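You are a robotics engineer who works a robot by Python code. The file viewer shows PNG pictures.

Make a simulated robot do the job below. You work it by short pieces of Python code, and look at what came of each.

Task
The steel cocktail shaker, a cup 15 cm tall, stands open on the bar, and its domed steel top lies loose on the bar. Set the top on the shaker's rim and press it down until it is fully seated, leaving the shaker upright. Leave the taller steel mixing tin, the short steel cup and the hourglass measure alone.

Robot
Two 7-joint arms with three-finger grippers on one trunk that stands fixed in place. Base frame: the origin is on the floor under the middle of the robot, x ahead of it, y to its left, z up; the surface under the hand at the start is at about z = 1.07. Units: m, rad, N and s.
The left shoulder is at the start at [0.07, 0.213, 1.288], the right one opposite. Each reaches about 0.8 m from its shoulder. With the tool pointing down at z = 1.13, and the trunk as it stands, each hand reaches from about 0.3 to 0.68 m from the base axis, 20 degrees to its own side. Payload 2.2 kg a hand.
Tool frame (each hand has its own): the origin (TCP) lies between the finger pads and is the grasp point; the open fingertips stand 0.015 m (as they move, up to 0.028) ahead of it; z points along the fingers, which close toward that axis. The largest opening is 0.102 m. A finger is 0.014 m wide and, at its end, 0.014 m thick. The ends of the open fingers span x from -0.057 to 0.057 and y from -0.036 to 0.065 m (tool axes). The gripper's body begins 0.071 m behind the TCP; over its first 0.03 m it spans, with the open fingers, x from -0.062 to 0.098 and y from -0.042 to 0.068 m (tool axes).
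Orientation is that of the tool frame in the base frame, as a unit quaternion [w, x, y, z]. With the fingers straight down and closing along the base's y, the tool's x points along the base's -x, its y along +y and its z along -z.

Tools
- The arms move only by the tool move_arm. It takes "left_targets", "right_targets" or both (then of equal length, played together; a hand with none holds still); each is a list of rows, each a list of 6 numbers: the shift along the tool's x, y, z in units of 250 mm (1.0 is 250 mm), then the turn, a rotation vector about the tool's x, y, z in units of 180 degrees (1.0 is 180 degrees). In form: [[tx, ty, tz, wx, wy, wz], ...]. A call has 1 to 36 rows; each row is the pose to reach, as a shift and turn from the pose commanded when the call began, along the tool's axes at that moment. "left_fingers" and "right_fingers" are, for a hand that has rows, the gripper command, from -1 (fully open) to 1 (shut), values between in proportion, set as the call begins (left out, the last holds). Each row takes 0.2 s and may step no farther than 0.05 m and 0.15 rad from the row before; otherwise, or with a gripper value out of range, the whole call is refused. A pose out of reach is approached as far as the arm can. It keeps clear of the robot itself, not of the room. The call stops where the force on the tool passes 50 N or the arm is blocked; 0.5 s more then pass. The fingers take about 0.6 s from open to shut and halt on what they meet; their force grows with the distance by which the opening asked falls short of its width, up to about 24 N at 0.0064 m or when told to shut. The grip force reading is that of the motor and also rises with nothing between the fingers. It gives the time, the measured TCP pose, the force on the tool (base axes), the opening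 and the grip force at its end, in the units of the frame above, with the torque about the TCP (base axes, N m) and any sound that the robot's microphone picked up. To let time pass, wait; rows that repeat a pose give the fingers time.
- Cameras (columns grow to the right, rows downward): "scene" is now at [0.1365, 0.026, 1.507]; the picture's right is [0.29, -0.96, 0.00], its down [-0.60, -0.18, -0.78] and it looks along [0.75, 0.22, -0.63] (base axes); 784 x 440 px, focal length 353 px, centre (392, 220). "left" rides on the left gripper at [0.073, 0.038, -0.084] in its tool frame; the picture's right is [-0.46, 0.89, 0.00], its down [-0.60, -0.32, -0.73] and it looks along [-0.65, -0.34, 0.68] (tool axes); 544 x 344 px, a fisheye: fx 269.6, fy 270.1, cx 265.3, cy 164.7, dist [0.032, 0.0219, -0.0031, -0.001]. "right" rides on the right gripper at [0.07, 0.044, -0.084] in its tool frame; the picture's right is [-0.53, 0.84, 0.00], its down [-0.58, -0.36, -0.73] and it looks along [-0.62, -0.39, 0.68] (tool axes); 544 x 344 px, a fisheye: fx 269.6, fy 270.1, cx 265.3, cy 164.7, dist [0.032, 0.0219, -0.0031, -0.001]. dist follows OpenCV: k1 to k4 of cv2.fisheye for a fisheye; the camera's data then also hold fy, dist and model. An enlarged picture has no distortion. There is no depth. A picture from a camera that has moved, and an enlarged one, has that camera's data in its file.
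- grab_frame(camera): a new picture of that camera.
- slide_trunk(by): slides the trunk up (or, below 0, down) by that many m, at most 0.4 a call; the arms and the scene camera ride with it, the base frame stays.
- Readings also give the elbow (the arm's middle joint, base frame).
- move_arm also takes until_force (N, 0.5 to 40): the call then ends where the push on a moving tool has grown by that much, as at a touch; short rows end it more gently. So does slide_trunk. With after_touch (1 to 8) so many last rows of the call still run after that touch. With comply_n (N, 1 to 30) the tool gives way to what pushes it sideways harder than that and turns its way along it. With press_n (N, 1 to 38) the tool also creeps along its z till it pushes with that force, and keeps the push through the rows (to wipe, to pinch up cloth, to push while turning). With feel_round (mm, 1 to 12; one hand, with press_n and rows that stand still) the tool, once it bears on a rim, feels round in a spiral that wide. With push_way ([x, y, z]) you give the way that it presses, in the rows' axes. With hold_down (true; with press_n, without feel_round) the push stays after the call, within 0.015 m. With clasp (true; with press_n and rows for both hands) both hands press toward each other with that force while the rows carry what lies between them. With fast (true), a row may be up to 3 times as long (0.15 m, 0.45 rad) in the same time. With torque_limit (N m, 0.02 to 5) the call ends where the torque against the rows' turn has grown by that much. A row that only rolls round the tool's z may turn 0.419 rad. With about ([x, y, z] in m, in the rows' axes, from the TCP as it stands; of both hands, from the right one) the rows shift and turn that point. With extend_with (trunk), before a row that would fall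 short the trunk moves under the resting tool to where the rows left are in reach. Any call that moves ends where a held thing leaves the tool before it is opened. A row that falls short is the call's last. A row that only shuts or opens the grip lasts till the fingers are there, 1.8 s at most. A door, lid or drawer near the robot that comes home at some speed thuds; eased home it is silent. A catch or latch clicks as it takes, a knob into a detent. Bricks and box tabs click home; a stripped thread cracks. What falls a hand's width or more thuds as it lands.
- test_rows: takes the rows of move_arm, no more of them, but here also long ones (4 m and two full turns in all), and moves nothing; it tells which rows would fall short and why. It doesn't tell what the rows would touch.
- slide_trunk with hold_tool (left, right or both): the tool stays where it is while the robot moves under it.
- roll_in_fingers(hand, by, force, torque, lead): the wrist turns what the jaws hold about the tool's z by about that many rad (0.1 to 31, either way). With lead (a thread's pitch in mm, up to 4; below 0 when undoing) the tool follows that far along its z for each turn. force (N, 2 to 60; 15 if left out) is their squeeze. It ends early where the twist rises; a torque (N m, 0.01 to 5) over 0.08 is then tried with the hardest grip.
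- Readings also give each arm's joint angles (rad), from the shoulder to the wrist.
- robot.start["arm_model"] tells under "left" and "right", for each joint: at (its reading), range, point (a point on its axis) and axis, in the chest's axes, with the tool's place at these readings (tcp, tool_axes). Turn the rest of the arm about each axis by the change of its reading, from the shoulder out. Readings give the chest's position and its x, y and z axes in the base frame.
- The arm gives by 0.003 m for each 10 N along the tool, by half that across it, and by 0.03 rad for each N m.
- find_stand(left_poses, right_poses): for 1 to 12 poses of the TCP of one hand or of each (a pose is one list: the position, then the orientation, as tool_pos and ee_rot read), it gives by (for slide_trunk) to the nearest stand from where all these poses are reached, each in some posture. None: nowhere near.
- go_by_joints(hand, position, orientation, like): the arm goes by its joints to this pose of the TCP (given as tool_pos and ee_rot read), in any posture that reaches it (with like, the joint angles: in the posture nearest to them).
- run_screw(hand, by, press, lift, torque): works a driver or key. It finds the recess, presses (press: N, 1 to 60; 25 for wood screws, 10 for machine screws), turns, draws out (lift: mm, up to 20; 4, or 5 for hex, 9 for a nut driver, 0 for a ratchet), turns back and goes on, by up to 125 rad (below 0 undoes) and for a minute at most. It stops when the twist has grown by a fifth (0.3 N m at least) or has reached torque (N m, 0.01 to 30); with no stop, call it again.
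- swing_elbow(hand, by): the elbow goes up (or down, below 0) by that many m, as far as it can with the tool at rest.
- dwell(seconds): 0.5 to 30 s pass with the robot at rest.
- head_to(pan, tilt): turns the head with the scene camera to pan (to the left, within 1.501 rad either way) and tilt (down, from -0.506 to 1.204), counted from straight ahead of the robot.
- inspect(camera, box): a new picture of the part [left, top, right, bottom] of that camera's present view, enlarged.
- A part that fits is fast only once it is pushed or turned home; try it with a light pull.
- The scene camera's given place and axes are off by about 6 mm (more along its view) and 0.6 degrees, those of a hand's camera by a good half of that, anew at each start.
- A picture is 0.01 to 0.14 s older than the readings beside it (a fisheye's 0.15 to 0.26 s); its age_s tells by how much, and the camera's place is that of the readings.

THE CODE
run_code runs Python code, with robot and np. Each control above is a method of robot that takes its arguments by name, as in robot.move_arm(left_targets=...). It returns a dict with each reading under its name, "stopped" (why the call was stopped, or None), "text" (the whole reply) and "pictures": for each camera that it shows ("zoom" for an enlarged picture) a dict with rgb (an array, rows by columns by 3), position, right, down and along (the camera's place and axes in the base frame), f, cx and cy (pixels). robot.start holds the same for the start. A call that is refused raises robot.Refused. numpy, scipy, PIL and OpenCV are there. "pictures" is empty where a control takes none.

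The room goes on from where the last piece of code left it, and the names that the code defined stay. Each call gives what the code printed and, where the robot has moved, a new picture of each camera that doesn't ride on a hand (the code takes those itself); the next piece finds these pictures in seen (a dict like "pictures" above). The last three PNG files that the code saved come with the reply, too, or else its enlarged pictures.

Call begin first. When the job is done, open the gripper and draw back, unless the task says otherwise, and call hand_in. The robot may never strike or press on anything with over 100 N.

Request:
begin()

```text
The code runs in /workdir/runs/start0.
time: 0.0
left_tool_pos: [0.3472, 0.2236, 1.4222]
left_ee_rot: [0.001, 0.0, 1.0, 0.0]
left_force: [0.8, -0.4, 0.1]
left_wrist_torque: [-0.03, -0.01, 0.01]
left_grip_width: 0.1
left_grip_force: 0.0
left_joint angles: [-0.213, 2.484, 0.874, 1.597, -0.609, 1.878, -2.428]
left_elbow: [0.1389, 0.38, 1.5288]
right_tool_pos: [0.3414, -0.0691, 1.4053]
right_ee_rot: [-0.001, -0.001, 1.0, 0.001]
right_force: [-0.1, 0.3, 0.2]
right_wrist_torque: [0.01, 0.02, -0.02]
right_grip_width: 0.0996
right_grip_force: 0.0
right_joint angles: [2.351, 0.415, -1.428, 1.564, 2.339, -1.967, 1.365]
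right_elbow: [0.2757, -0.3073, 1.4914]
trunk travel left (down, up): [-0.825, 0.115]
chest position: [0.0001, -0.0007, 1.2882]
chest axes: [[1.0, 0.0004, 0.0], [-0.0004, 1.0, 0.0], [0.0, 0.0, 1.0]]
head pan, tilt: [0.291, 0.677]
at 0 s; pictures: scene
```

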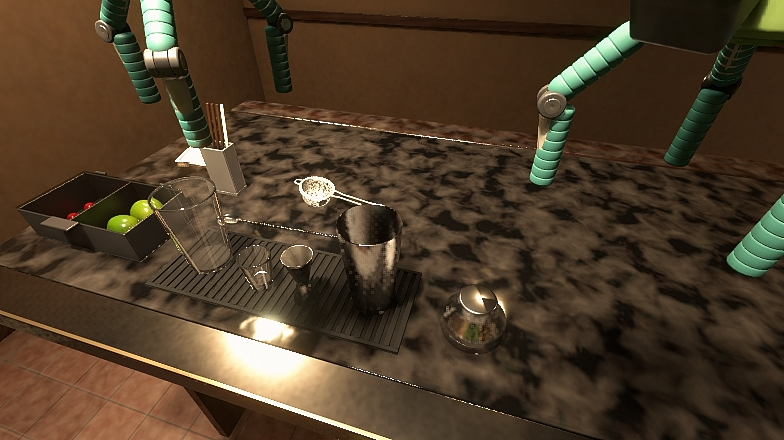

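```python
from PIL import Image
import numpy as np
print(robot.start.keys())
p=robot.start['pictures']['scene']
print({k:v for k,v in p.items() if k!='rgb'})
r=robot.inspect(camera='scene',box=[300,180,540,370])
print(r['text'])
Image.fromarray(r['pictures']['zoom']['rgb']).save('z1.png')
for c in ['left','right']:
    r=robot.grab_frame(camera=c)
    print(r['text'])
    Image.fromarray(r['pictures'][c]['rgb']).save(c+'.png')
print(robot.start['arm_model'])
```

```text
dict_keys(['stopped', 'text', 'time', 'left_tool_pos', 'left_ee_rot', 'left_force', 'left_wrist_torque', 'left_grip_width', 'left_grip_force', 'left_joint angles', 'left_elbow', 'right_tool_pos', 'right_ee_rot', 'right_force', 'right_wrist_torque', 'right_grip_width', 'right_grip_force', 'right_joint angles', 'right_elbow', 'trunk travel left (down, up)', 'chest position', 'chest axes', 'head pan, tilt', 'pictures', 'arm_model'])
{'position': array([0.1365, 0.026 , 1.507 ]), 'right': array([ 0.287 , -0.9579,  0.    ]), 'down': array([-0.5999, -0.1798, -0.7797]), 'along': array([ 0.7468,  0.2238, -0.6262]), 'f': 353.1, 'cx': 392.0, 'cy': 220.0, 'age_s': 0.023}
2.32 times; it has an f, cx and cy of its own
taken
taken
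{'left': {'at': [-0.21293, 2.48343, 0.87476, 1.59767, -0.60947, 1.87797, -2.42863], 'range': [[-1.15192, 2.96706], [-0.40143, 2.56563], [-2.56563, 2.56563], [0.03491, 2.51327], [-2.86234, 2.86234], [-2.00713, 2.00713], [-3.00197, 3.00197]], 'point': [[0.07, 0.1462, 0.0], [0.07, 0.2133, 0.0], [0.0851, 0.2686, 0.07], [0.1413, 0.3803, 0.2425], [0.2109, 0.3419, 0.2919], [0.3474, 0.2239, 0.3491], [0.3474, 0.2239, 0.2941]], 'axis': [[0.0, -1.0, 0.0], [0.9774, 0.0, -0.2114], [-0.1672, -0.6117, -0.7732], [0.6671, 0.5072, -0.5455], [-0.7211, 0.6233, -0.3023], [0.6539, 0.7566, 0.0001], [-0.0001, -0.0001, 1.0]], 'slides': [False, False, False, False, False, False, False], 'tcp': [0.3474, 0.2239, 0.1356], 'tool_axes': [[-1.0, -0.0003, -0.0001], [-0.0003, 1.0, 0.0001], [0.0001, 0.0001, -1.0]]}, 'right': {'at': [2.35131, 0.41521, -1.42768, 1.56312, 2.33892, -1.96699, 1.36432], 'range': [[-1.15192, 2.96706], [-0.40143, 2.56563], [-2.56563, 2.56563], [0.03491, 2.51327], [-2.86234, 2.86234], [-2.00713, 2.00713], [-3.00197, 3.00197]], 'point': [[0.07, -0.1462, 0.0], [0.07, -0.2133, 0.0], [0.1288, -0.2498, 0.0583], [0.2714, -0.3089, 0.2052], [0.3068, -0.2403, 0.2581], [0.3425, -0.0694, 0.3314], [0.3425, -0.0694, 0.2764]], 'axis': [[0.0, -1.0, 0.0], [0.7036, 0.0, -0.7106], [0.6502, -0.4034, 0.6438], [-0.7373, -0.1304, 0.6629], [0.1884, 0.9026, 0.3871], [0.9789, -0.2044, 0.0003], [0.0006, 0.0013, -1.0]], 'slides': [False, False, False, False, False, False, False], 'tcp': [0.3426, -0.0691, 0.1179], 'tool_axes': [[-1.0, -0.0006, -0.0006], [-0.0006, 1.0, 0.0013], [0.0006, 0.0013, -1.0]]}}
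at 0 s; pictures: z1.png, left.png, right.png
```

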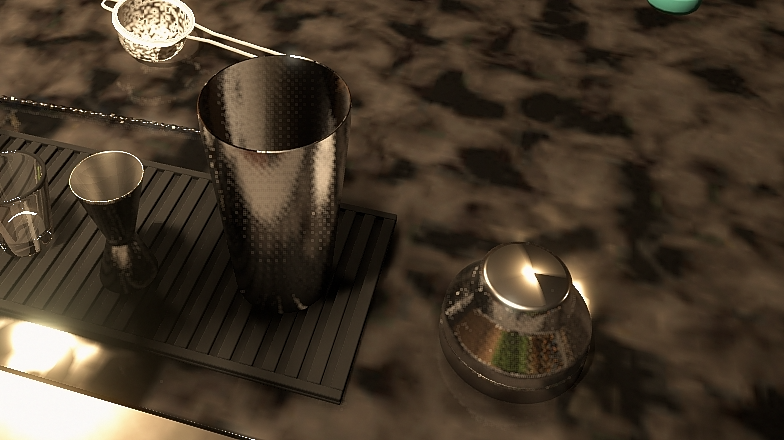

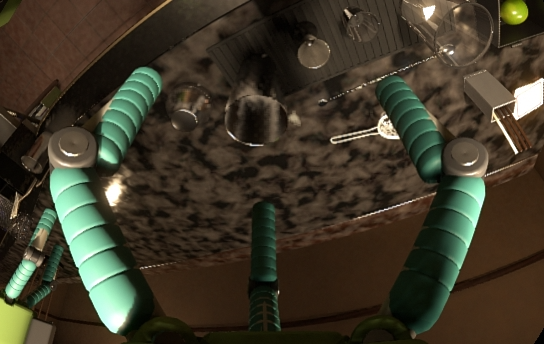

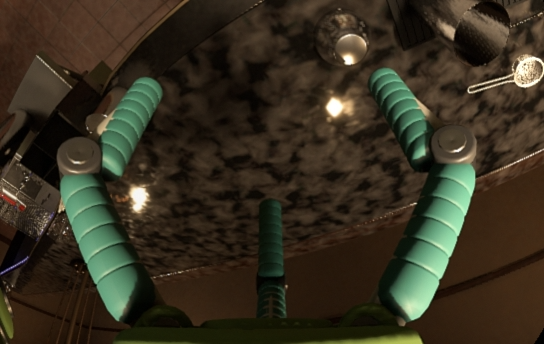

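```python
import pickle
P={}
P['s0']=robot.start['pictures']['scene']
for i,(pan,tilt) in enumerate([(-0.6,0.7),(1.0,0.7),(0.0,0.8)]):
    r=robot.head_to(pan=pan,tilt=tilt)
    r=robot.grab_frame(camera='scene')
    p=r['pictures']['scene']; P['h%d'%i]=p
    print({k:v for k,v in p.items() if k!='rgb'})
    Image.fromarray(p['rgb']).save('h%d.png'%i)
```

```text
{'position': array([ 0.1237, -0.0506,  1.5049]), 'right': array([-0.5662, -0.8243,  0.    ]), 'down': array([-0.531 ,  0.3648, -0.7648]), 'along': array([ 0.6304, -0.4331, -0.6442]), 'f': 353.1, 'cx': 392.0, 'cy': 220.0, 'age_s': 0.044}
{'position': array([0.0982, 0.0753, 1.5049]), 'right': array([ 0.8422, -0.5392,  0.    ]), 'down': array([-0.3473, -0.5425, -0.7649]), 'along': array([ 0.4124,  0.6442, -0.6442]), 'f': 353.1, 'cx': 392.0, 'cy': 220.0, 'age_s': 0.046}
{'position': array([1.3480e-01, 2.0000e-04, 1.4962e+00]), 'right': array([ 0.002, -1.   ,  0.   ]), 'down': array([-0.7169, -0.0015, -0.6971]), 'along': array([ 0.6971,  0.0014, -0.7169]), 'f': 353.1, 'cx': 392.0, 'cy': 220.0, 'age_s': 0.048}
at 5 s; pictures: scene, h0.png, h1.png, h2.png
```

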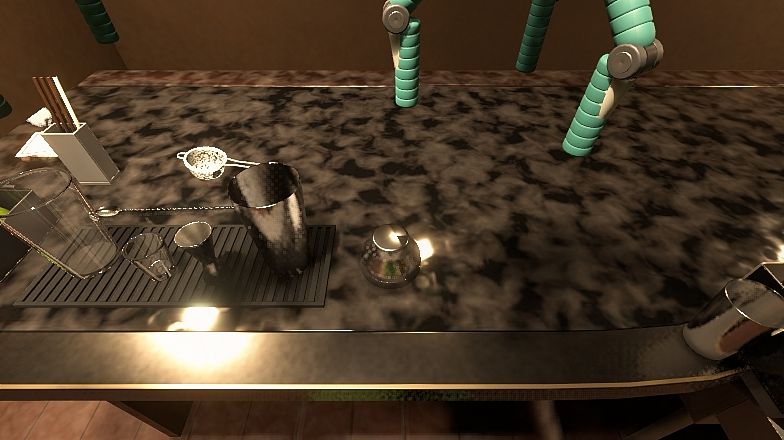

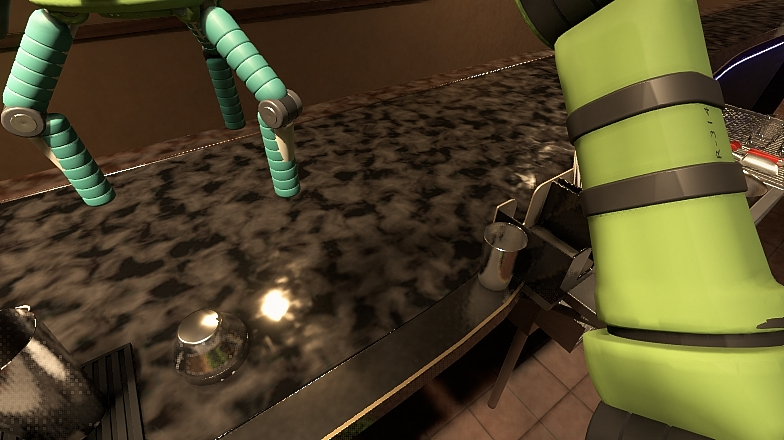

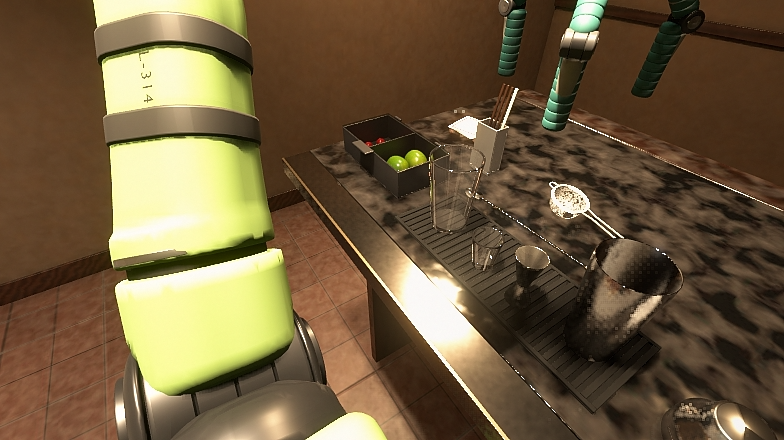

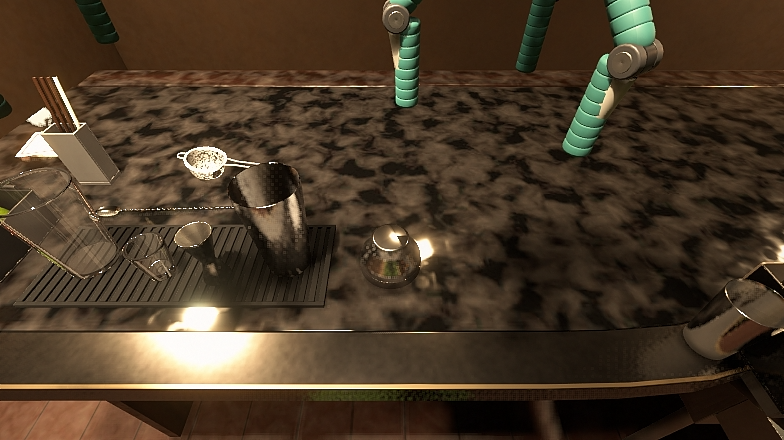

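```python
def cam(p): return {k:v for k,v in p.items() if k!='rgb'}
def zoom(name,box,camera='scene'):
    r=robot.inspect(camera=camera,box=box)
    p=r['pictures']['zoom']; P[name]=p
    Image.fromarray(p['rgb']).save(name+'.png'); print(name,cam(p),p['rgb'].shape)
    return p
zoom('a_cup',[150,150,390,290])
robot.head_to(pan=-0.9,tilt=0.7)
r=robot.grab_frame(camera='scene'); p=r['pictures']['scene']; P['h3']=p; print(cam(p))
zoom('b_cup',[250,140,530,310])
```

```text
a_cup {'position': array([1.3480e-01, 2.0000e-04, 1.4962e+00]), 'right': array([ 0.002, -1.   ,  0.   ]), 'down': array([-0.7169, -0.0015, -0.6971]), 'along': array([ 0.6971,  0.0014, -0.7169]), 'f': 1109.6, 'cx': 775.4, 'cy': 220.0, 'age_s': 0.048} (440, 784, 3)
{'position': array([ 0.1056, -0.07  ,  1.5047]), 'right': array([-0.7832, -0.6218,  0.    ]), 'down': array([-0.4011,  0.5053, -0.7641]), 'along': array([ 0.4751, -0.5984, -0.6451]), 'f': 353.1, 'cx': 392.0, 'cy': 220.0, 'age_s': 0.046}
b_cup {'position': array([ 0.1056, -0.07  ,  1.5047]), 'right': array([-0.7832, -0.6218,  0.    ]), 'down': array([-0.4011,  0.5053, -0.7641]), 'along': array([ 0.4751, -0.5984, -0.6451]), 'f': 913.8, 'cx': 397.2, 'cy': 207.1, 'age_s': 0.046} (440, 784, 3)
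at 7 s; pictures: scene, a_cup.png, b_cup.png
```

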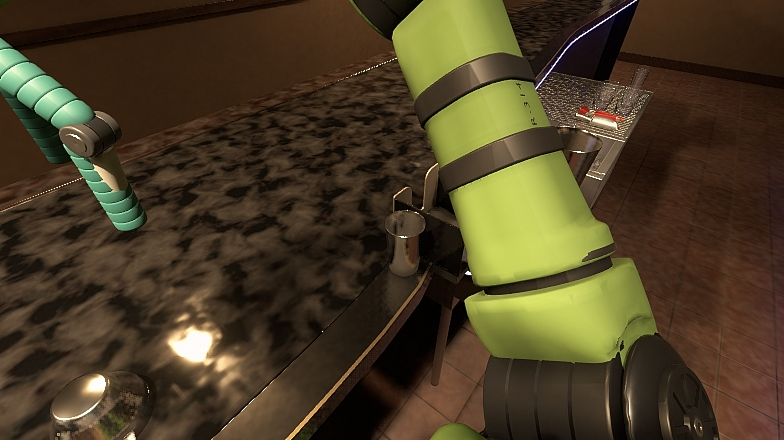

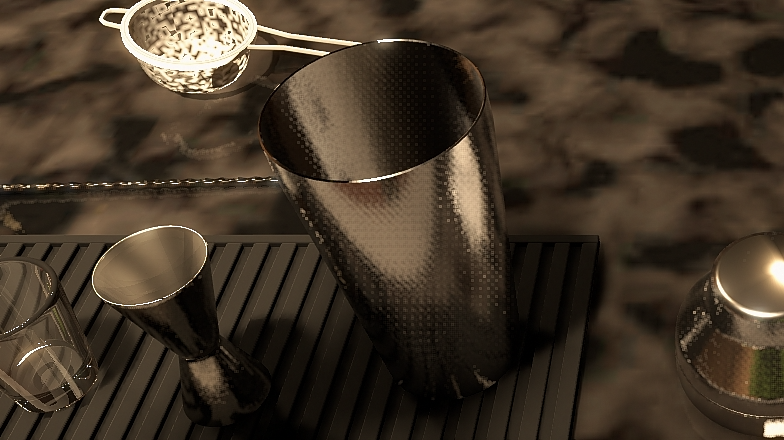

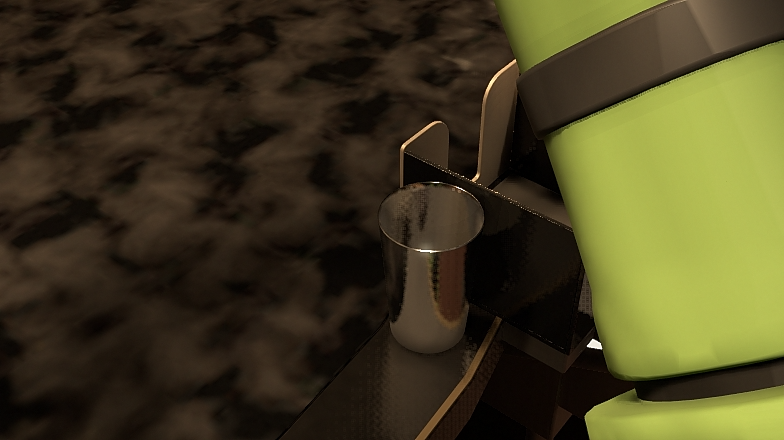

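```python
def ray(p,u,v):
    d=p['along']+p['right']*(u-p['cx'])/p['f']+p['down']*(v-p['cy'])/p['f']
    return d/np.linalg.norm(d)
def onz(p,u,v,z):
    d=ray(p,u,v); return p['position']+d*(z-p['position'][2])/d[2]
def circ(pts):
    pts=np.array(pts)[:,:2]
    A=np.c_[2*pts,np.ones(len(pts))]; b=(pts**2).sum(1)
    s=np.linalg.lstsq(A,b,rcond=None)[0]; R=np.sqrt(s[2]+s[0]**2+s[1]**2)
    return s[:2],R,np.std(np.linalg.norm(pts-s[:2],axis=1))
def proj(p,X):
    d=np.array(X)-p['position']; z=d@p['along']
    return np.stack([p['cx']+p['f']*(d@p['right'])/z,p['cy']+p['f']*(d@p['down'])/z],-1)
rimA=[(260,130),(275,92),(320,58),(380,40),(440,45),(478,70),(487,97),(470,130),(420,166),(350,181),(300,176),(270,157)]
for z in [1.18,1.20,1.22,1.23,1.25]:
    print('A',z,circ([onz(P['a_cup'],u,v,z) for u,v in rimA]))
print('baseA',[onz(P['a_cup'],u,v,1.075) for u,v in [(400,385),(440,402),(490,387),(515,350)]], circ([onz(P['a_cup'],u,v,1.075) for u,v in [(400,385),(440,402),(490,387),(515,350)]]))
rimB=[(379,217),(395,192),(432,182),(470,192),(484,215),(470,240),(432,251),(395,241)]
for z in [1.16,1.18,1.20,1.22,1.25]:
    print('B',z,circ([onz(P['b_cup'],u,v,z) for u,v in rimB]))
print('baseB',circ([onz(P['b_cup'],u,v,1.07) for u,v in [(391,330),(403,347),(428,354),(455,345),(466,328)]]))
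zoom('c_cup',[520,90,680,200])
```

```text
A 1.18 (array([0.51229284, 0.17799725]), np.float64(0.04843970127093255), np.float64(0.00039299576096548354))
A 1.2 (array([0.488416  , 0.16675138]), np.float64(0.045375836547909644), np.float64(0.0003681383440796349))
A 1.22 (array([0.46453916, 0.1555055 ]), np.float64(0.04231197182489196), np.float64(0.00034328092719376226))
A 1.23 (array([0.45260074, 0.14988257]), np.float64(0.040780039463382975), np.float64(0.00033085221875083556))
A 1.25 (array([0.4287239, 0.1386367]), np.float64(0.03771617474036395), np.float64(0.00030599480186495765))
baseA [array([0.43755854, 0.17446648, 1.075     ]), array([0.42813961, 0.15394929, 1.075     ]), array([0.43651652, 0.13262776, 1.075     ]), array([0.45793137, 0.12462529, 1.075     ])] (array([0.45657156, 0.15310139]), np.float64(0.028553317777045804), np.float64(8.262916153202506e-05))
B 1.16 (array([ 0.33943067, -0.39676297]), np.float64(0.030531324825579853), np.float64(0.0004618429367633934))
B 1.18 (array([ 0.32586348, -0.3778037 ]), np.float64(0.028759852540949725), np.float64(0.00043504613161323514))
B 1.2 (array([ 0.31229628, -0.35884443]), np.float64(0.02698838025631536), np.float64(0.00040824932646304655))
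B 1.22 (array([ 0.29872908, -0.33988517]), np.float64(0.025216907971691006), np.float64(0.0003814525213128537))
B 1.25 (array([ 0.27837828, -0.31144627]), np.float64(0.02255969954474645), np.float64(0.00034125731358757933))
baseB (array([ 0.33778116, -0.39389873]), np.float64(0.024148875867487964), np.float64(0.00030296616828758184))
c_cup {'position': array([ 0.1056, -0.07  ,  1.5047]), 'right': array([-0.7832, -0.6218,  0.    ]), 'down': array([-0.4011,  0.5053, -0.7641]), 'along': array([ 0.4751, -0.5984, -0.6451]), 'f': 1412.3, 'cx': -440.0, 'cy': 520.0, 'age_s': 0.046} (440, 784, 3)
at 7 s; pictures: c_cup.png
```

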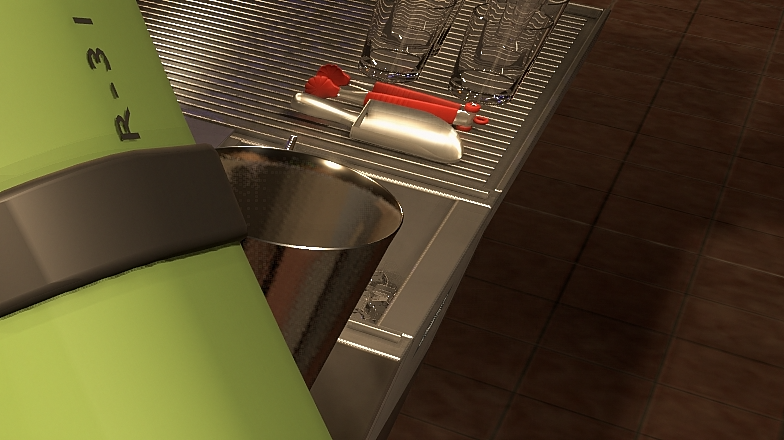

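```python
robot.head_to(pan=0.0,tilt=0.85)
r=robot.grab_frame(camera='scene'); p=r['pictures']['scene']; P['h4']=p; print(cam(p))
print(proj(p,[0.455,0,1.09]))
zoom('top1',[322,195,462,275])
zoom('cup1',[160,130,400,270])
```

```text
{'position': array([ 0.132 , -0.    ,  1.4919]), 'right': array([-2.e-04, -1.e+00,  0.e+00]), 'down': array([-7.519e-01,  2.000e-04, -6.592e-01]), 'along': array([ 6.592e-01, -1.000e-04, -7.519e-01]), 'f': 353.1, 'cx': 392.0, 'cy': 220.0, 'age_s': 0.045}
[391.95571771 235.12780385]
top1 {'position': array([ 0.132 , -0.    ,  1.4919]), 'right': array([-2.e-04, -1.e+00,  0.e+00]), 'down': array([-7.519e-01,  2.000e-04, -6.592e-01]), 'along': array([ 6.592e-01, -1.000e-04, -7.519e-01]), 'f': 1941.9, 'cx': 392.0, 'cy': 137.5, 'age_s': 0.045} (440, 784, 3)
cup1 {'position': array([ 0.132 , -0.    ,  1.4919]), 'right': array([-2.e-04, -1.e+00,  0.e+00]), 'down': array([-7.519e-01,  2.000e-04, -6.592e-01]), 'along': array([ 6.592e-01, -1.000e-04, -7.519e-01]), 'f': 1109.6, 'cx': 744.0, 'cy': 282.9, 'age_s': 0.045} (440, 784, 3)
at 9 s; pictures: scene, top1.png, cup1.png
```

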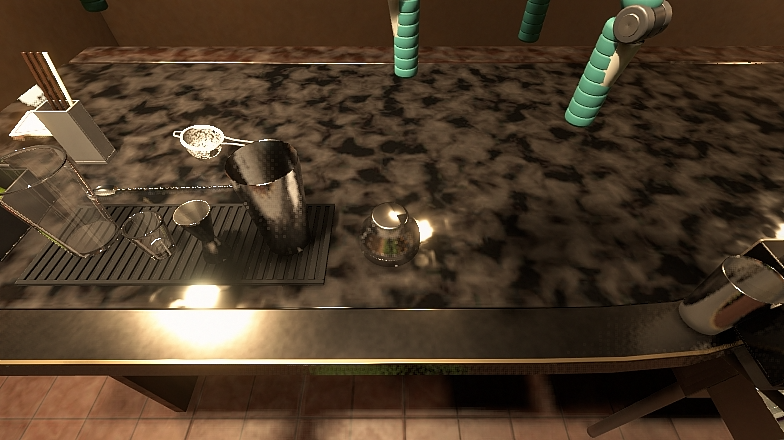

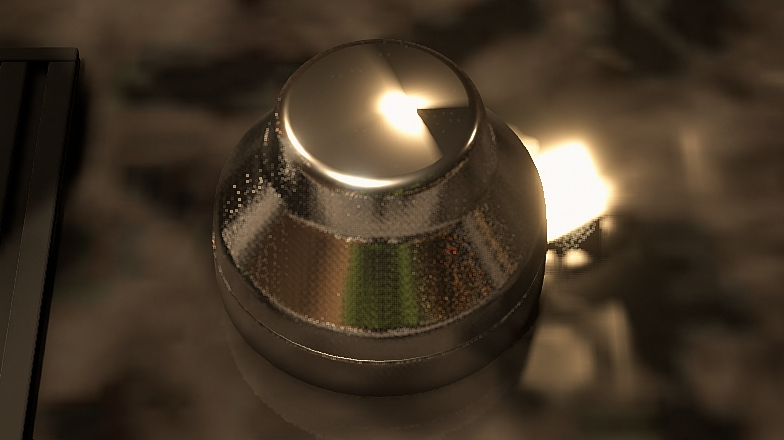

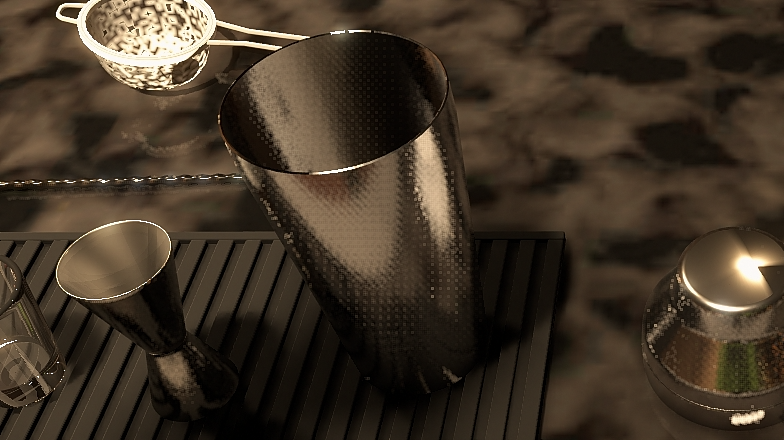

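```python
p=P['top1']
bot=[(222,300),(250,347),(300,381),(380,396),(460,381),(510,345),(538,300)]
for z in [1.065,1.07,1.075]:
    print('bot',z,circ([onz(p,u,v,z) for u,v in bot]))
band=[(218,272),(250,318),(300,349),(380,362),(450,351),(500,322),(535,280)]
for z in [1.075,1.08,1.085,1.09]:
    print('band',z,circ([onz(p,u,v,z) for u,v in band]))
cone=[(222,245),(250,290),(300,321),(380,335),(450,322),(500,292),(530,255)]
for z in [1.085,1.09,1.095,1.1]:
    print('cone',z,circ([onz(p,u,v,z) for u,v in cone]))
neck=[(282,205),(330,233),(380,241),(440,229),(480,203)]
for z in [1.11,1.115,1.12,1.125]:
    print('neck',z,circ([onz(p,u,v,z) for u,v in neck]))
cap=[(280,112),(310,60),(380,39),(450,60),(484,112),(455,168),(382,191),(310,168)]
for z in [1.125,1.13,1.135,1.14,1.145]:
    print('cap',z,circ([onz(p,u,v,z) for u,v in cap]))
```

```text
bot 1.065 (array([0.4611756 , 0.00327546]), np.float64(0.04522473978220412), np.float64(0.00016889829558204615))
bot 1.07 (array([0.45732018, 0.0032371 ]), np.float64(0.04469505203586893), np.float64(0.00016692010050615126))
bot 1.075 (array([0.45346476, 0.00319873]), np.float64(0.04416536428953432), np.float64(0.00016494190543021235))
band 1.075 (array([0.46608591, 0.00369987]), np.float64(0.04634110506047817), np.float64(0.00017813047862671555))
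band 1.08 (array([0.46207913, 0.00365549]), np.float64(0.04578532303768633), np.float64(0.00017599410925003364))
band 1.085 (array([0.45807234, 0.00361112]), np.float64(0.04522954101489042), np.float64(0.0001738577398733712))
band 1.09 (array([0.45406555, 0.00356675]), np.float64(0.044673758992098876), np.float64(0.0001717213704967017))
cone 1.085 (array([0.46546283, 0.00382533]), np.float64(0.0441139807690961), np.float64(0.0001876729872325487))
cone 1.09 (array([0.46136523, 0.00377832]), np.float64(0.04357190678569947), np.float64(0.00018536685566174357))
cone 1.095 (array([0.45726763, 0.00373132]), np.float64(0.04302983280229636), np.float64(0.0001830607240909372))
cone 1.1 (array([0.45317002, 0.00368431]), np.float64(0.04248775881889568), np.float64(0.00018075459252012185))
neck 1.11 (array([0.46496265, 0.00301522]), np.float64(0.032495594029157374), np.float64(3.049411666602709e-05))
neck 1.115 (array([0.46060336, 0.00297574]), np.float64(0.03207014765538475), np.float64(3.0094874499670557e-05))
neck 1.12 (array([0.45624407, 0.00293626]), np.float64(0.031644701281610794), np.float64(2.9695632333299633e-05))
neck 1.125 (array([0.45188478, 0.00289679]), np.float64(0.031219254907839496), np.float64(2.9296390166941797e-05))
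cap 1.125 (array([0.46217522, 0.00259166]), np.float64(0.025893672284772306), np.float64(0.0002095669408841778))
cap 1.13 (array([0.45767569, 0.00255634]), np.float64(0.025540801307877448), np.float64(0.0002067110272716764))
cap 1.135 (array([0.45317616, 0.00252103]), np.float64(0.025187930330972177), np.float64(0.00020385511365919972))
cap 1.14 (array([0.44867664, 0.00248571]), np.float64(0.024835059354075963), np.float64(0.00020099920004671782))
cap 1.145 (array([0.44417711, 0.00245039]), np.float64(0.024482188377180934), np.float64(0.00019814328643422954))
at 9 s; pictures: none, as the robot has not moved
```

```python
from scipy.spatial.transform import Rotation as Rot
import cv2
def q2R(q): return Rot.from_quat([q[1],q[2],q[3],q[0]]).as_matrix()
def R2q(R):
    q=Rot.from_matrix(R).as_quat(); return [q[3],q[0],q[1],q[2]]
last=robot.dwell(seconds=0.5)
def pose(h,r=None):
    r=r or last
    return np.array(r[h+'_tool_pos']),q2R(r[h+'_ee_rot'])
Rdown=np.diag([-1.,1,-1])
def Rz(a): return Rot.from_euler('z',a).as_matrix()
def rows_to(h,pos,R=None,step=0.03,astep=0.12,n=None):
    p0,R0=pose(h)
    d=R0.T@(np.array(pos)-p0)
    w=np.zeros(3) if R is None else Rot.from_matrix(R0.T@R).as_rotvec()
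    if n is None: n=int(max(1,np.ceil(np.linalg.norm(d)/step),np.ceil(np.linalg.norm(w)/astep)))
    return [list(np.r_[d*(i+1)/n/0.25,w*(i+1)/n/np.pi]) for i in range(n)]
def show(h,r=None):
    r=r or last
    print(h,'stopped',r['stopped'],'t',r['time'],'pos',r[h+'_tool_pos'],'q',r[h+'_ee_rot'],'F',r[h+'_force'],'T',r[h+'_wrist_torque'],'w',r[h+'_grip_width'],'gf',r[h+'_grip_force'])
def go(h,pos,R=None,step=0.03,astep=0.12,hold=0,quiet=False,**kw):
    global last
    rows=rows_to(h,pos,R,step,astep); rows+= [rows[-1]]*hold
    last=robot.move_arm(**{h+'_targets':rows},**kw)
    if not quiet: show(h)
    return last
def test(h,pos,R=None):
    r=robot.test_rows(**{h+'_targets':rows_to(h,pos,R)}); print(r['text'])
def grab(name,c):
    r=robot.grab_frame(camera=c); p=r['pictures'][c]; P[name]=p
    Image.fromarray(p['rgb']).save(name+'.png'); return p
test('right',[0.36,-0.25,1.40],Rdown)
go('right',[0.36,-0.25,1.40],Rdown)
test('left',[0.457,0.153,1.32],Rdown)
go('left',[0.457,0.153,1.33],Rdown,hold=2)
print(last['text'])
p=grab('L1','left'); print(cam(p))
```

```text
every row is in reach
right stopped None t 11.1 pos [0.3631, -0.2495, 1.3998] q [-0.001, -0.001, 1.0, 0.001] F [-0.1, 1.0, -0.1] T [-0.02, 0.04, 0.01] w 0.0996 gf 0.1
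every row is in reach
left stopped None t 13.6 pos [0.4571, 0.1541, 1.33] q [-0.001, -0.004, 1.0, -0.003] F [-1.3, 0.2, 0.4] T [-0.02, 0.04, -0.01] w 0.1 gf 0.2
time: 13.6
left_tool_pos: [0.4571, 0.1541, 1.33]
left_ee_rot: [-0.001, -0.004, 1.0, -0.003]
left_force: [-1.3, 0.2, 0.4]
left_mean force: [0.36, 0.2, 0.2]
left_wrist_torque: [-0.02, 0.04, -0.01]
left_grip_width: 0.1
left_grip_force: 0.2
left_joint angles: [-0.998, 2.56, 1.588, 1.48, -1.098, 1.927, -2.143]
left_elbow: [0.295, 0.3554, 1.433]
right_tool_pos: [0.3624, -0.249, 1.3995]
right_ee_rot: [-0.001, 0.0, 1.0, 0.001]
right_force: [0.2, -0.1, -0.5]
right_mean force: [0.06, 0.01, 0.29]
right_wrist_torque: [-0.01, 0.01, -0.02]
right_grip_width: 0.0996
right_grip_force: 0.1
right_joint angles: [2.625, 0.841, -1.88, 1.637, 2.313, -2.012, 0.857]
right_elbow: [0.1873, -0.4226, 1.4769]
left joints allow a turn about the tool's z of: [0.0, 0.0]
trunk travel left (down, up): [-0.825, 0.115]
chest position: [0.0006, -0.0006, 1.2887]
chest axes: [[1.0, 0.0, -0.0004], [0.0, 1.0, -0.0001], [0.0004, 0.0001, 1.0]]
head pan, tilt: [0.0, 0.852]
{'position': array([0.3827, 0.1934, 1.4148]), 'right': array([ 0.4591,  0.8884, -0.0053]), 'down': array([ 0.6077, -0.3096,  0.7313]), 'along': array([ 0.6479, -0.3389, -0.6822]), 'f': 269.6, 'cx': 265.3, 'cy': 164.7, 'fy': 270.1, 'dist': array([ 0.032 ,  0.0219, -0.0031, -0.001 ]), 'model': 'fisheye', 'age_s': 0.255}
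at 14 s; pictures: scene, L1.png
```

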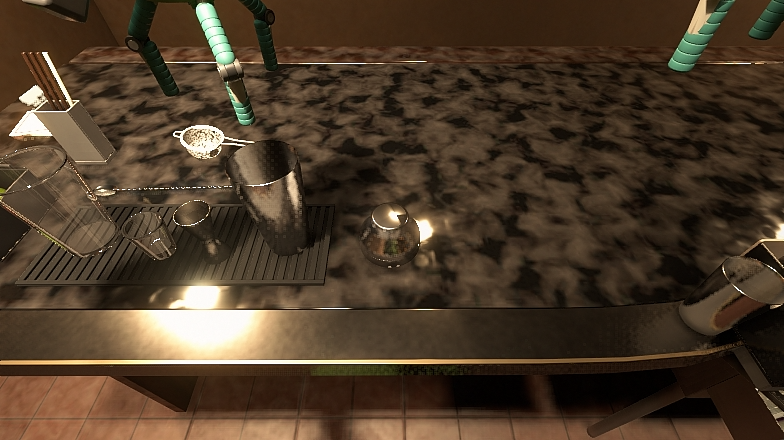

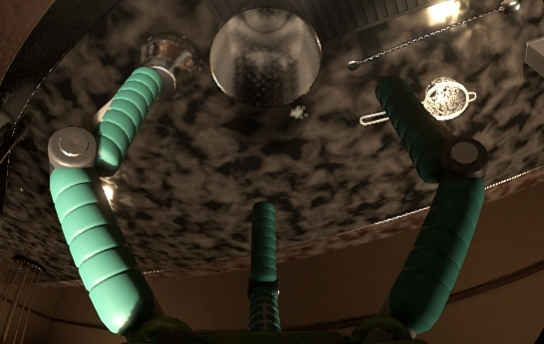

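```python
zoom('Lrim1',[190,0,345,115],'left')
last=robot.slide_trunk(by=0.10,hold_tool='left'); print(last['text'])
```

```text
Lrim1 {'position': array([0.3827, 0.1934, 1.4148]), 'right': array([ 0.4591,  0.8884, -0.0053]), 'down': array([ 0.6077, -0.3096,  0.7313]), 'along': array([ 0.6479, -0.3389, -0.6822]), 'f': 817.9, 'cx': 263.6, 'cy': 636.8, 'age_s': 0.255} (544, 544, 3)
time: 14.0
left_tool_pos: [0.4556, 0.1542, 1.3304]
left_ee_rot: [-0.001, -0.004, 1.0, -0.003]
left_force: [-0.7, -0.2, -0.5]
left_wrist_torque: [-0.01, 0.03, -0.01]
left_grip_width: 0.1
left_grip_force: 0.0
left_joint angles: [-0.998, 2.56, 1.588, 1.48, -1.098, 1.927, -2.145]
left_elbow: [0.295, 0.3554, 1.433]
left hand out of reach, approached as far as the arm can: row 1
right_tool_pos: [0.362, -0.2493, 1.3991]
right_ee_rot: [-0.001, 0.0, 1.0, 0.001]
right_force: [-0.7, 0.1, -0.1]
right_wrist_torque: [0.01, -0.03, 0.01]
right_grip_width: 0.0996
right_grip_force: 0.0
right_joint angles: [2.625, 0.841, -1.88, 1.637, 2.313, -2.012, 0.857]
right_elbow: [0.1873, -0.4226, 1.4769]
trunk travel left (down, up): [-0.825, 0.115]
chest position: [0.0, -0.0008, 1.2887]
chest axes: [[1.0, 0.0, 0.0], [0.0, 1.0, 0.0001], [0.0, -0.0001, 1.0]]
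head pan, tilt: [0.0, 0.852]
at 14 s; pictures: scene, Lrim1.png
```

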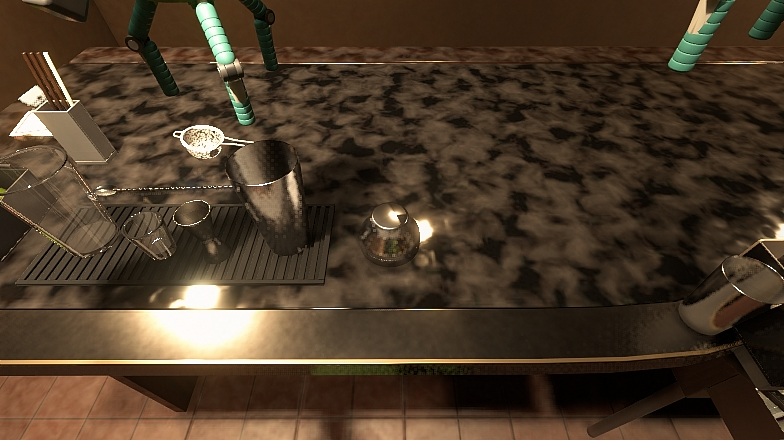

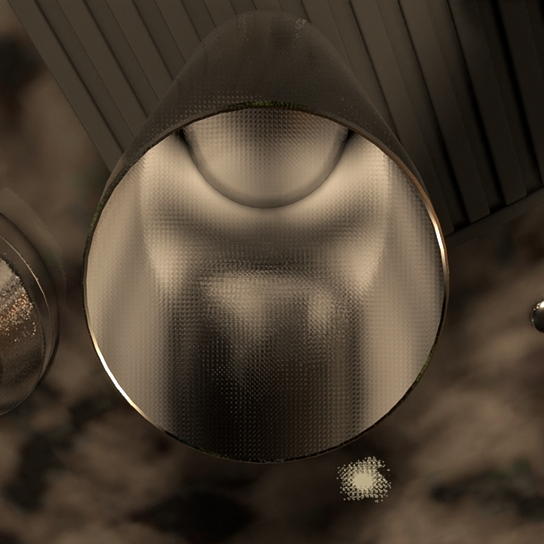

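```python
rimL=[(82,285),(100,205),(150,143),(210,110),(266,100),(330,113),(390,148),(435,213),(450,280),(436,350),(395,411),(330,452),(266,464),(200,451),(138,413),(96,352)]
for z in [1.215,1.22,1.225,1.23]:
    print('L',z,circ([onz(P['Lrim1'],u,v,z) for u,v in rimL]))
from scipy.optimize import least_squares
AM=robot.start['arm_model']
def fk(h,q,full=False):
    m=AM[h]; R=np.eye(3); t=np.zeros(3); pts=[]
    for i in range(7):
        a=np.array(m['axis'][i]); pt=np.array(m['point'][i])
        pts.append(R@pt+t)
        Ri=Rot.from_rotvec(a/np.linalg.norm(a)*(q[i]-m['at'][i])).as_matrix()
        t=R@(pt-Ri@pt)+t; R=R@Ri
    out=(R@np.array(m['tcp'])+t, R@np.array(m['tool_axes']).T)
    return out+(np.array(pts),) if full else out
print(fk('left',last['left_joint angles']))
def ik_all(h,pos,R,cz,n=40,seed=0):
    rg=np.array(AM[h]['range']); rng=np.random.default_rng(seed); out=[]
    mid=rg.mean(1); half=(rg[:,1]-rg[:,0])/2
    def f(q):
        p,Rr=fk(h,q)
        return np.r_[100*(p+[0,0,cz]-pos),30*Rot.from_matrix(Rr@R.T).as_rotvec(),0.1*((q-mid)/half)**4]
    for k in range(n):
        s=least_squares(f,rng.uniform(rg[:,0],rg[:,1]),bounds=(rg[:,0],rg[:,1]),max_nfev=60)
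        if np.linalg.norm(s.fun[:6])<0.05 and not any(np.abs(s.x-o).max()<0.2 for o in out): out.append(s.x)
    for q in out: print(np.round(q,2),'margin',np.round(np.minimum(q-rg[:,0],rg[:,1]-q).min(),2),'elbow',np.round(fk(h,q,True)[2][3]+[0,0,cz],2))
    return out
for pos in [[0.457,0.153,1.30],[0.457,0.003,1.12]]:
    print(pos); ik_all('left',np.array(pos),Rdown,1.39,n=16)
```

```text
L 1.215 (array([0.46639623, 0.14951706]), np.float64(0.04553026830560352), np.float64(0.00011665563462869812))
L 1.22 (array([0.46430173, 0.15061523]), np.float64(0.04439087220186121), np.float64(0.00011373632445281032))
L 1.225 (array([0.46220723, 0.1517134 ]), np.float64(0.043251476098119516), np.float64(0.00011081701427691202))
L 1.23 (array([0.46011272, 0.15281157]), np.float64(0.04211207999437237), np.float64(0.00010789770410101777))
(array([0.45650685, 0.15398258, 0.04213076]), array([[-0.99998222, -0.00579884, -0.00142453],
       [-0.00579158,  0.9999705 , -0.0050562 ],
       [ 0.00145384, -0.00504783, -0.99998621]]))
[0.457, 0.153, 1.3]
[-0.9   2.51  1.09  1.78 -1.06  1.43 -2.16] margin 0.05 elbow [0.28 0.37 1.54]
[ 2.08  0.68 -1.83  1.78 -1.18  1.56 -2.1 ] margin 0.45 elbow [0.29 0.38 1.51]
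[ 2.06  0.68 -1.82  1.78  1.96 -1.57  1.05] margin 0.44 elbow [0.3  0.38 1.5 ]
[-0.91  2.51  1.1   1.78  2.07 -1.43  0.98] margin 0.05 elbow [0.28 0.37 1.54]
[0.457, 0.003, 1.12]
[ 1.64  0.24 -1.85  1.61  1.63 -1.31  1.35] margin 0.64 elbow [0.37 0.26 1.4 ]
[ 1.59  0.26 -1.78  1.61 -1.56  1.37 -1.79] margin 0.64 elbow [0.37 0.26 1.39]
at 14 s; pictures: none, as the robot has not moved
```

```python
for cz in [1.29,1.39]:
  for pos in [[0.459,0.153,1.32],[0.459,0.153,1.26],[0.457,0.003,1.12]]:
    print(cz,pos); ik_all('right',np.array(pos),Rdown,cz,n=10)
```

```text
1.29 [0.459, 0.153, 1.32]
1.29 [0.459, 0.153, 1.26]
[ 2.04 -0.37 -1.64  0.7   2.04 -1.75  1.1 ] margin 0.03 elbow [ 0.31 -0.08  1.41]
[ 2.07 -0.37 -1.71  0.7  -1.03  1.72 -2.06] margin 0.03 elbow [ 0.31 -0.08  1.42]
1.29 [0.457, 0.003, 1.12]
[ 1.96  0.21 -1.92  1.6   1.96 -1.31  1.27] margin 0.61 elbow [ 0.35 -0.25  1.39]
[ 1.85  0.24 -1.79  1.6  -1.3   1.42 -1.83] margin 0.59 elbow [ 0.36 -0.26  1.37]
1.39 [0.459, 0.153, 1.32]
[ 1.96 -0.32 -1.65  0.84  1.98 -1.67  1.17] margin 0.08 elbow [ 0.33 -0.09  1.49]
[ 1.99 -0.32 -1.7   0.84 -1.1   1.64 -1.99] margin 0.08 elbow [ 0.32 -0.09  1.5 ]
1.39 [0.459, 0.153, 1.26]
[ 1.83 -0.28 -1.65  0.96  1.87 -1.59  1.24] margin 0.12 elbow [ 0.34 -0.1   1.46]
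[ 1.86 -0.29 -1.69  0.96 -1.23  1.56 -1.91] margin 0.12 elbow [ 0.34 -0.1   1.47]
1.39 [0.457, 0.003, 1.12]
[ 1.62  0.23 -1.81  1.59  1.61 -1.34  1.35] margin 0.63 elbow [ 0.37 -0.26  1.4 ]
[ 1.59  0.24 -1.78  1.59 -1.56  1.37 -1.79] margin 0.64 elbow [ 0.37 -0.26  1.39]
at 14 s; pictures: none, as the robot has not moved
```

```python
last=robot.slide_trunk(by=0.10); show('left'); print(last['chest position'])
sol=ik_all('left',np.array([0.47,0.2,1.45]),Rdown,1.39,n=10)
try:
    last=robot.go_by_joints(hand='left',position=[0.47,0.2,1.45],orientation=[0,0,1,0],like=[2.3,0.7,-1.8,1.6,-1.0,1.8,-2.2])
    print(last['text'])
except robot.Refused as e: print('refused',e)
```

```text
left stopped None t 15.9 pos [0.4573, 0.1545, 1.4305] q [-0.002, -0.004, 1.0, -0.003] F [-0.1, 0.4, 1.5] T [-0.02, 0.0, -0.02] w 0.1 gf 0.0
[0.0005, 0.0003, 1.3847]
[-0.72  2.55  1.15  1.38 -0.92  1.81 -2.42] margin 0.01 elbow [0.25 0.36 1.58]
[ 2.4   0.59 -1.96  1.38 -0.93  1.82 -2.41] margin 0.19 elbow [0.26 0.36 1.58]
[-0.73  2.55  1.16  1.38  2.22 -1.81  0.72] margin 0.01 elbow [0.25 0.36 1.58]
time: 23.3
left_tool_pos: [0.4698, 0.1984, 1.4513]
left_ee_rot: [0.001, -0.001, 1.0, 0.002]
left_force: [0.5, 1.3, 0.3]
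left_wrist_torque: [-0.01, -0.01, 0.01]
left_grip_width: 0.1
left_grip_force: 0.0
left_joint angles: [2.501, 0.546, -2.124, 1.367, -0.834, 1.751, -2.48]
left_elbow: [0.2443, 0.3484, 1.5959]
right_tool_pos: [0.3614, -0.2483, 1.5012]
right_ee_rot: [-0.001, -0.001, 1.0, 0.001]
right_force: [0.5, 0.0, 0.4]
right_wrist_torque: [0.02, 0.06, 0.0]
right_grip_width: 0.0996
right_grip_force: 0.1
right_joint angles: [2.634, 0.838, -1.888, 1.634, 2.316, -2.011, 0.852]
right_elbow: [0.1861, -0.4217, 1.576]
trunk travel left (down, up): [-0.925, 0.015]
chest position: [0.0005, 0.0001, 1.3866]
chest axes: [[1.0, 0.0, 0.0001], [0.0, 1.0, 0.0001], [-0.0001, -0.0001, 1.0]]
head pan, tilt: [0.0, 0.852]
at 23 s; pictures: scene
```

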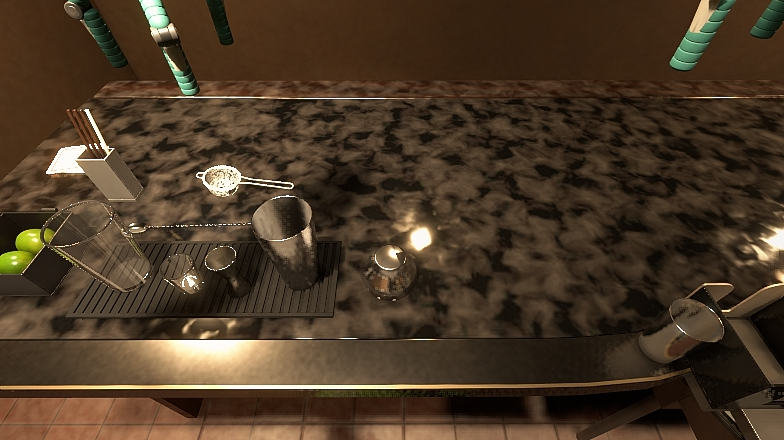

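```python
def fproj(p,X):
    d=np.array(X)-p['position']; x=d@p['right'];y=d@p['down'];z=d@p['along']
    r=np.hypot(x,y); th=np.arctan2(r,z); k=p['dist']
    td=th*(1+k[0]*th**2+k[1]*th**4+k[2]*th**6+k[3]*th**8)
    return np.stack([p['cx']+p['f']*td*x/r,p['cy']+p['fy']*td*y/r],-1)
def zoom_at(name,c,pts,margin=8):
    r=robot.grab_frame(camera=c); p=r['pictures'][c]; P[name+'_full']=p
    uv=fproj(p,pts) if c!='scene' else proj(p,pts)
    H,W=p['rgb'].shape[:2]
    box=[max(0,uv[:,0].min()-margin),max(0,uv[:,1].min()-margin),min(W,uv[:,0].max()+margin),min(H,uv[:,1].max()+margin)]
    r=robot.inspect(camera=c,box=[int(b) for b in box]); p=r['pictures']['zoom']; P[name]=p
    p['tool']={h:pose(h) for h in ['left','right']}
    Image.fromarray(p['rgb']).save(name+'.png'); return p
def ring(c,r,z,n=36):
    a=np.linspace(0,2*np.pi,n,endpoint=False); return np.c_[c[0]+r*np.cos(a),c[1]+r*np.sin(a),np.full(n,z)]
S=np.array([0.460,0.153])
go('left',[S[0],S[1],1.29],Rdown,hold=3); print(last['left_joint angles'])
zoom_at('R0','left',ring(S,0.043,1.228))
for a in [1.57,-1.57]:
    test('left',[S[0],S[1],1.29],Rz(a)@Rdown)
```

```text
left stopped None t 25.2 pos [0.4591, 0.1536, 1.2897] q [-0.002, 0.001, 1.0, -0.001] F [0.3, 0.1, -0.3] T [-0.03, 0.0, -0.01] w 0.1 gf 0.1
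[2.3, 0.586, -2.173, 1.772, -1.002, 1.342, -2.21]
every row is in reach
left hand would fall short: row 10, 11, 12, 13, 14 (row 10: joint 6, 7 at its end (1 is at the shoulder); short by 0.0 m and 0.105 rad; another posture of the arm reaches the last pose; with extend_with the robot looks for a place from which the rows are in reach)
at 25 s; pictures: scene, R0.png
```

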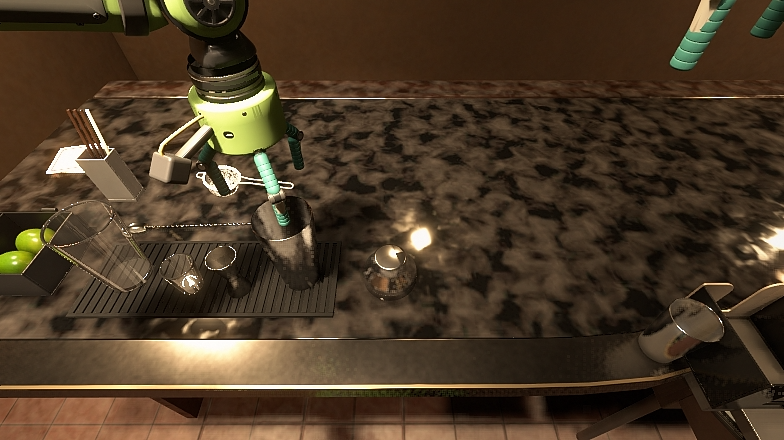

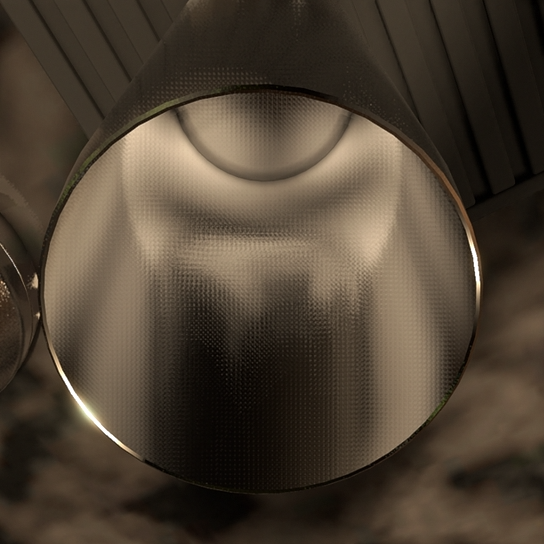

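```python
go('left',[S[0],S[1],1.29],Rz(1.57)@Rdown,hold=3); print(last['left_joint angles'])
zoom_at('R1','left',ring(S,0.043,1.228))
test('left',[S[0],S[1],1.29],Rz(3.1)@Rdown)
go('left',[S[0],S[1],1.29],Rz(3.1)@Rdown,hold=3); print(last['left_joint angles'])
zoom_at('R2','left',ring(S,0.043,1.228))
```

```text
left stopped None t 28.7 pos [0.4608, 0.1537, 1.2899] q [-0.001, -0.706, 0.708, -0.002] F [0.1, -0.2, 0.5] T [0.0, 0.02, -0.04] w 0.1 gf 0.0
[2.302, 0.585, -2.178, 1.772, -1.005, 1.333, -0.641]
every row is in reach
left stopped None t 32.1 pos [0.4598, 0.1515, 1.2895] q [0.0, 1.0, -0.02, 0.002] F [-0.3, -0.1, 0.4] T [0.0, 0.01, 0.03] w 0.1 gf 0.1
[2.321, 0.572, -2.204, 1.782, -0.99, 1.316, 0.892]
at 32 s; pictures: scene, R1.png, R2.png
```

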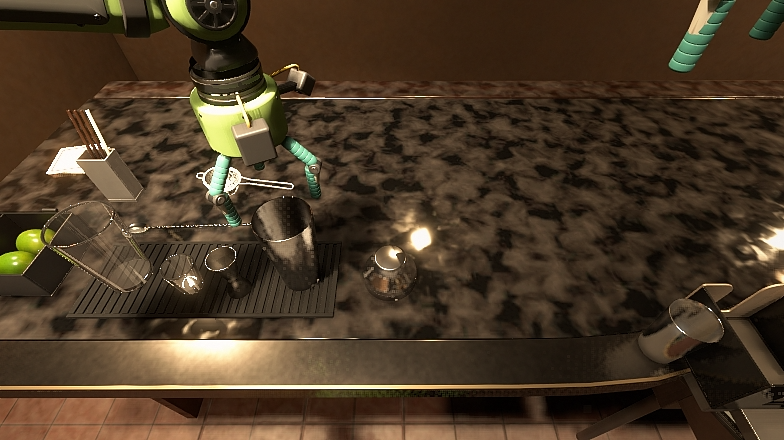

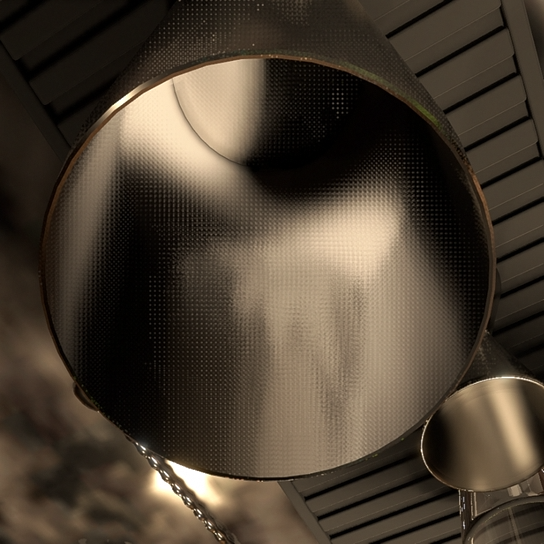

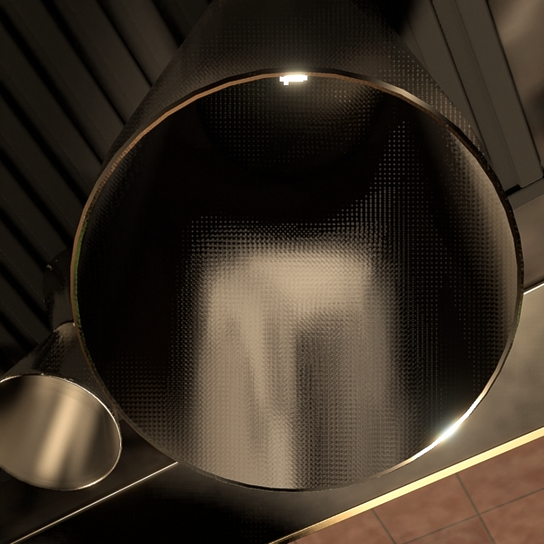

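```python
E={'R0':[(40,290),(57,205),(100,145),(180,99),(266,85),(350,102),(420,152),(468,220),(482,285),(468,375),(415,447),(340,484),(266,493),(190,481),(110,437),(58,372)],
'R1':[(41,265),(58,183),(110,108),(180,65),(266,51),(350,67),(425,111),(478,181),(496,265),(482,345),(428,418),(350,467),(266,480),(180,467),(100,415),(55,345)],
'R2':[(74,280),(92,195),(140,128),(210,83),(295,69),(380,80),(455,126),(507,198),(524,280),(508,360),(455,432),(380,477),(295,491),(210,477),(135,430),(88,355)]}
from PIL import ImageDraw
for k,pts in E.items():
    for z in [1.222,1.226,1.23]:
        print(k,z,circ([onz(P[k],u,v,z) for u,v in pts]))
def overlay(k,rings,scale=2,name=None):
    im=Image.fromarray(P[k]['rgb']); im=im.resize((im.width*scale,im.height*scale),Image.BICUBIC); d=ImageDraw.Draw(im)
    for rg,col in rings:
        for u,v in proj(P[k],rg): 
            u=(u+.5)*scale;v=(v+.5)*scale; d.ellipse([u-1.5,v-1.5,u+1.5,v+1.5],fill=col)
    im.save((name or k+'_o')+'.png')
for k,pts in E.items():
    c,r,s=circ([onz(P[k],u,v,1.226) for u,v in pts]); overlay(k,[(ring(c,r,1.226,60),'cyan')])
```

```text
R0 1.222 (array([0.46298913, 0.14919019]), np.float64(0.04466267018756002), np.float64(0.0005282100382470668))
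R0 1.226 (array([0.46096437, 0.15031636]), np.float64(0.0434850124370593), np.float64(0.000514282285096201))
R0 1.23 (array([0.45893961, 0.15144252]), np.float64(0.04230735468656389), np.float64(0.0005003545319453217))
R1 1.222 (array([0.46074528, 0.15241208]), np.float64(0.04476152774632994), np.float64(0.000296930853966657))
R1 1.226 (array([0.45971926, 0.15050327]), np.float64(0.04359129172681931), np.float64(0.0002891679558237369))
R1 1.23 (array([0.45869324, 0.14859445]), np.float64(0.04242105570730725), np.float64(0.00028140505768080526))
R2 1.222 (array([0.45601494, 0.15015579]), np.float64(0.044782051768263706), np.float64(0.00023506433204365364))
R2 1.226 (array([0.4579632 , 0.14911153]), np.float64(0.043602800898787555), np.float64(0.00022887435621629892))
R2 1.23 (array([0.45991145, 0.14806727]), np.float64(0.0424235500293146), np.float64(0.00022268438038895055))
at 32 s; pictures: R0_o.png, R1_o.png, R2_o.png
```

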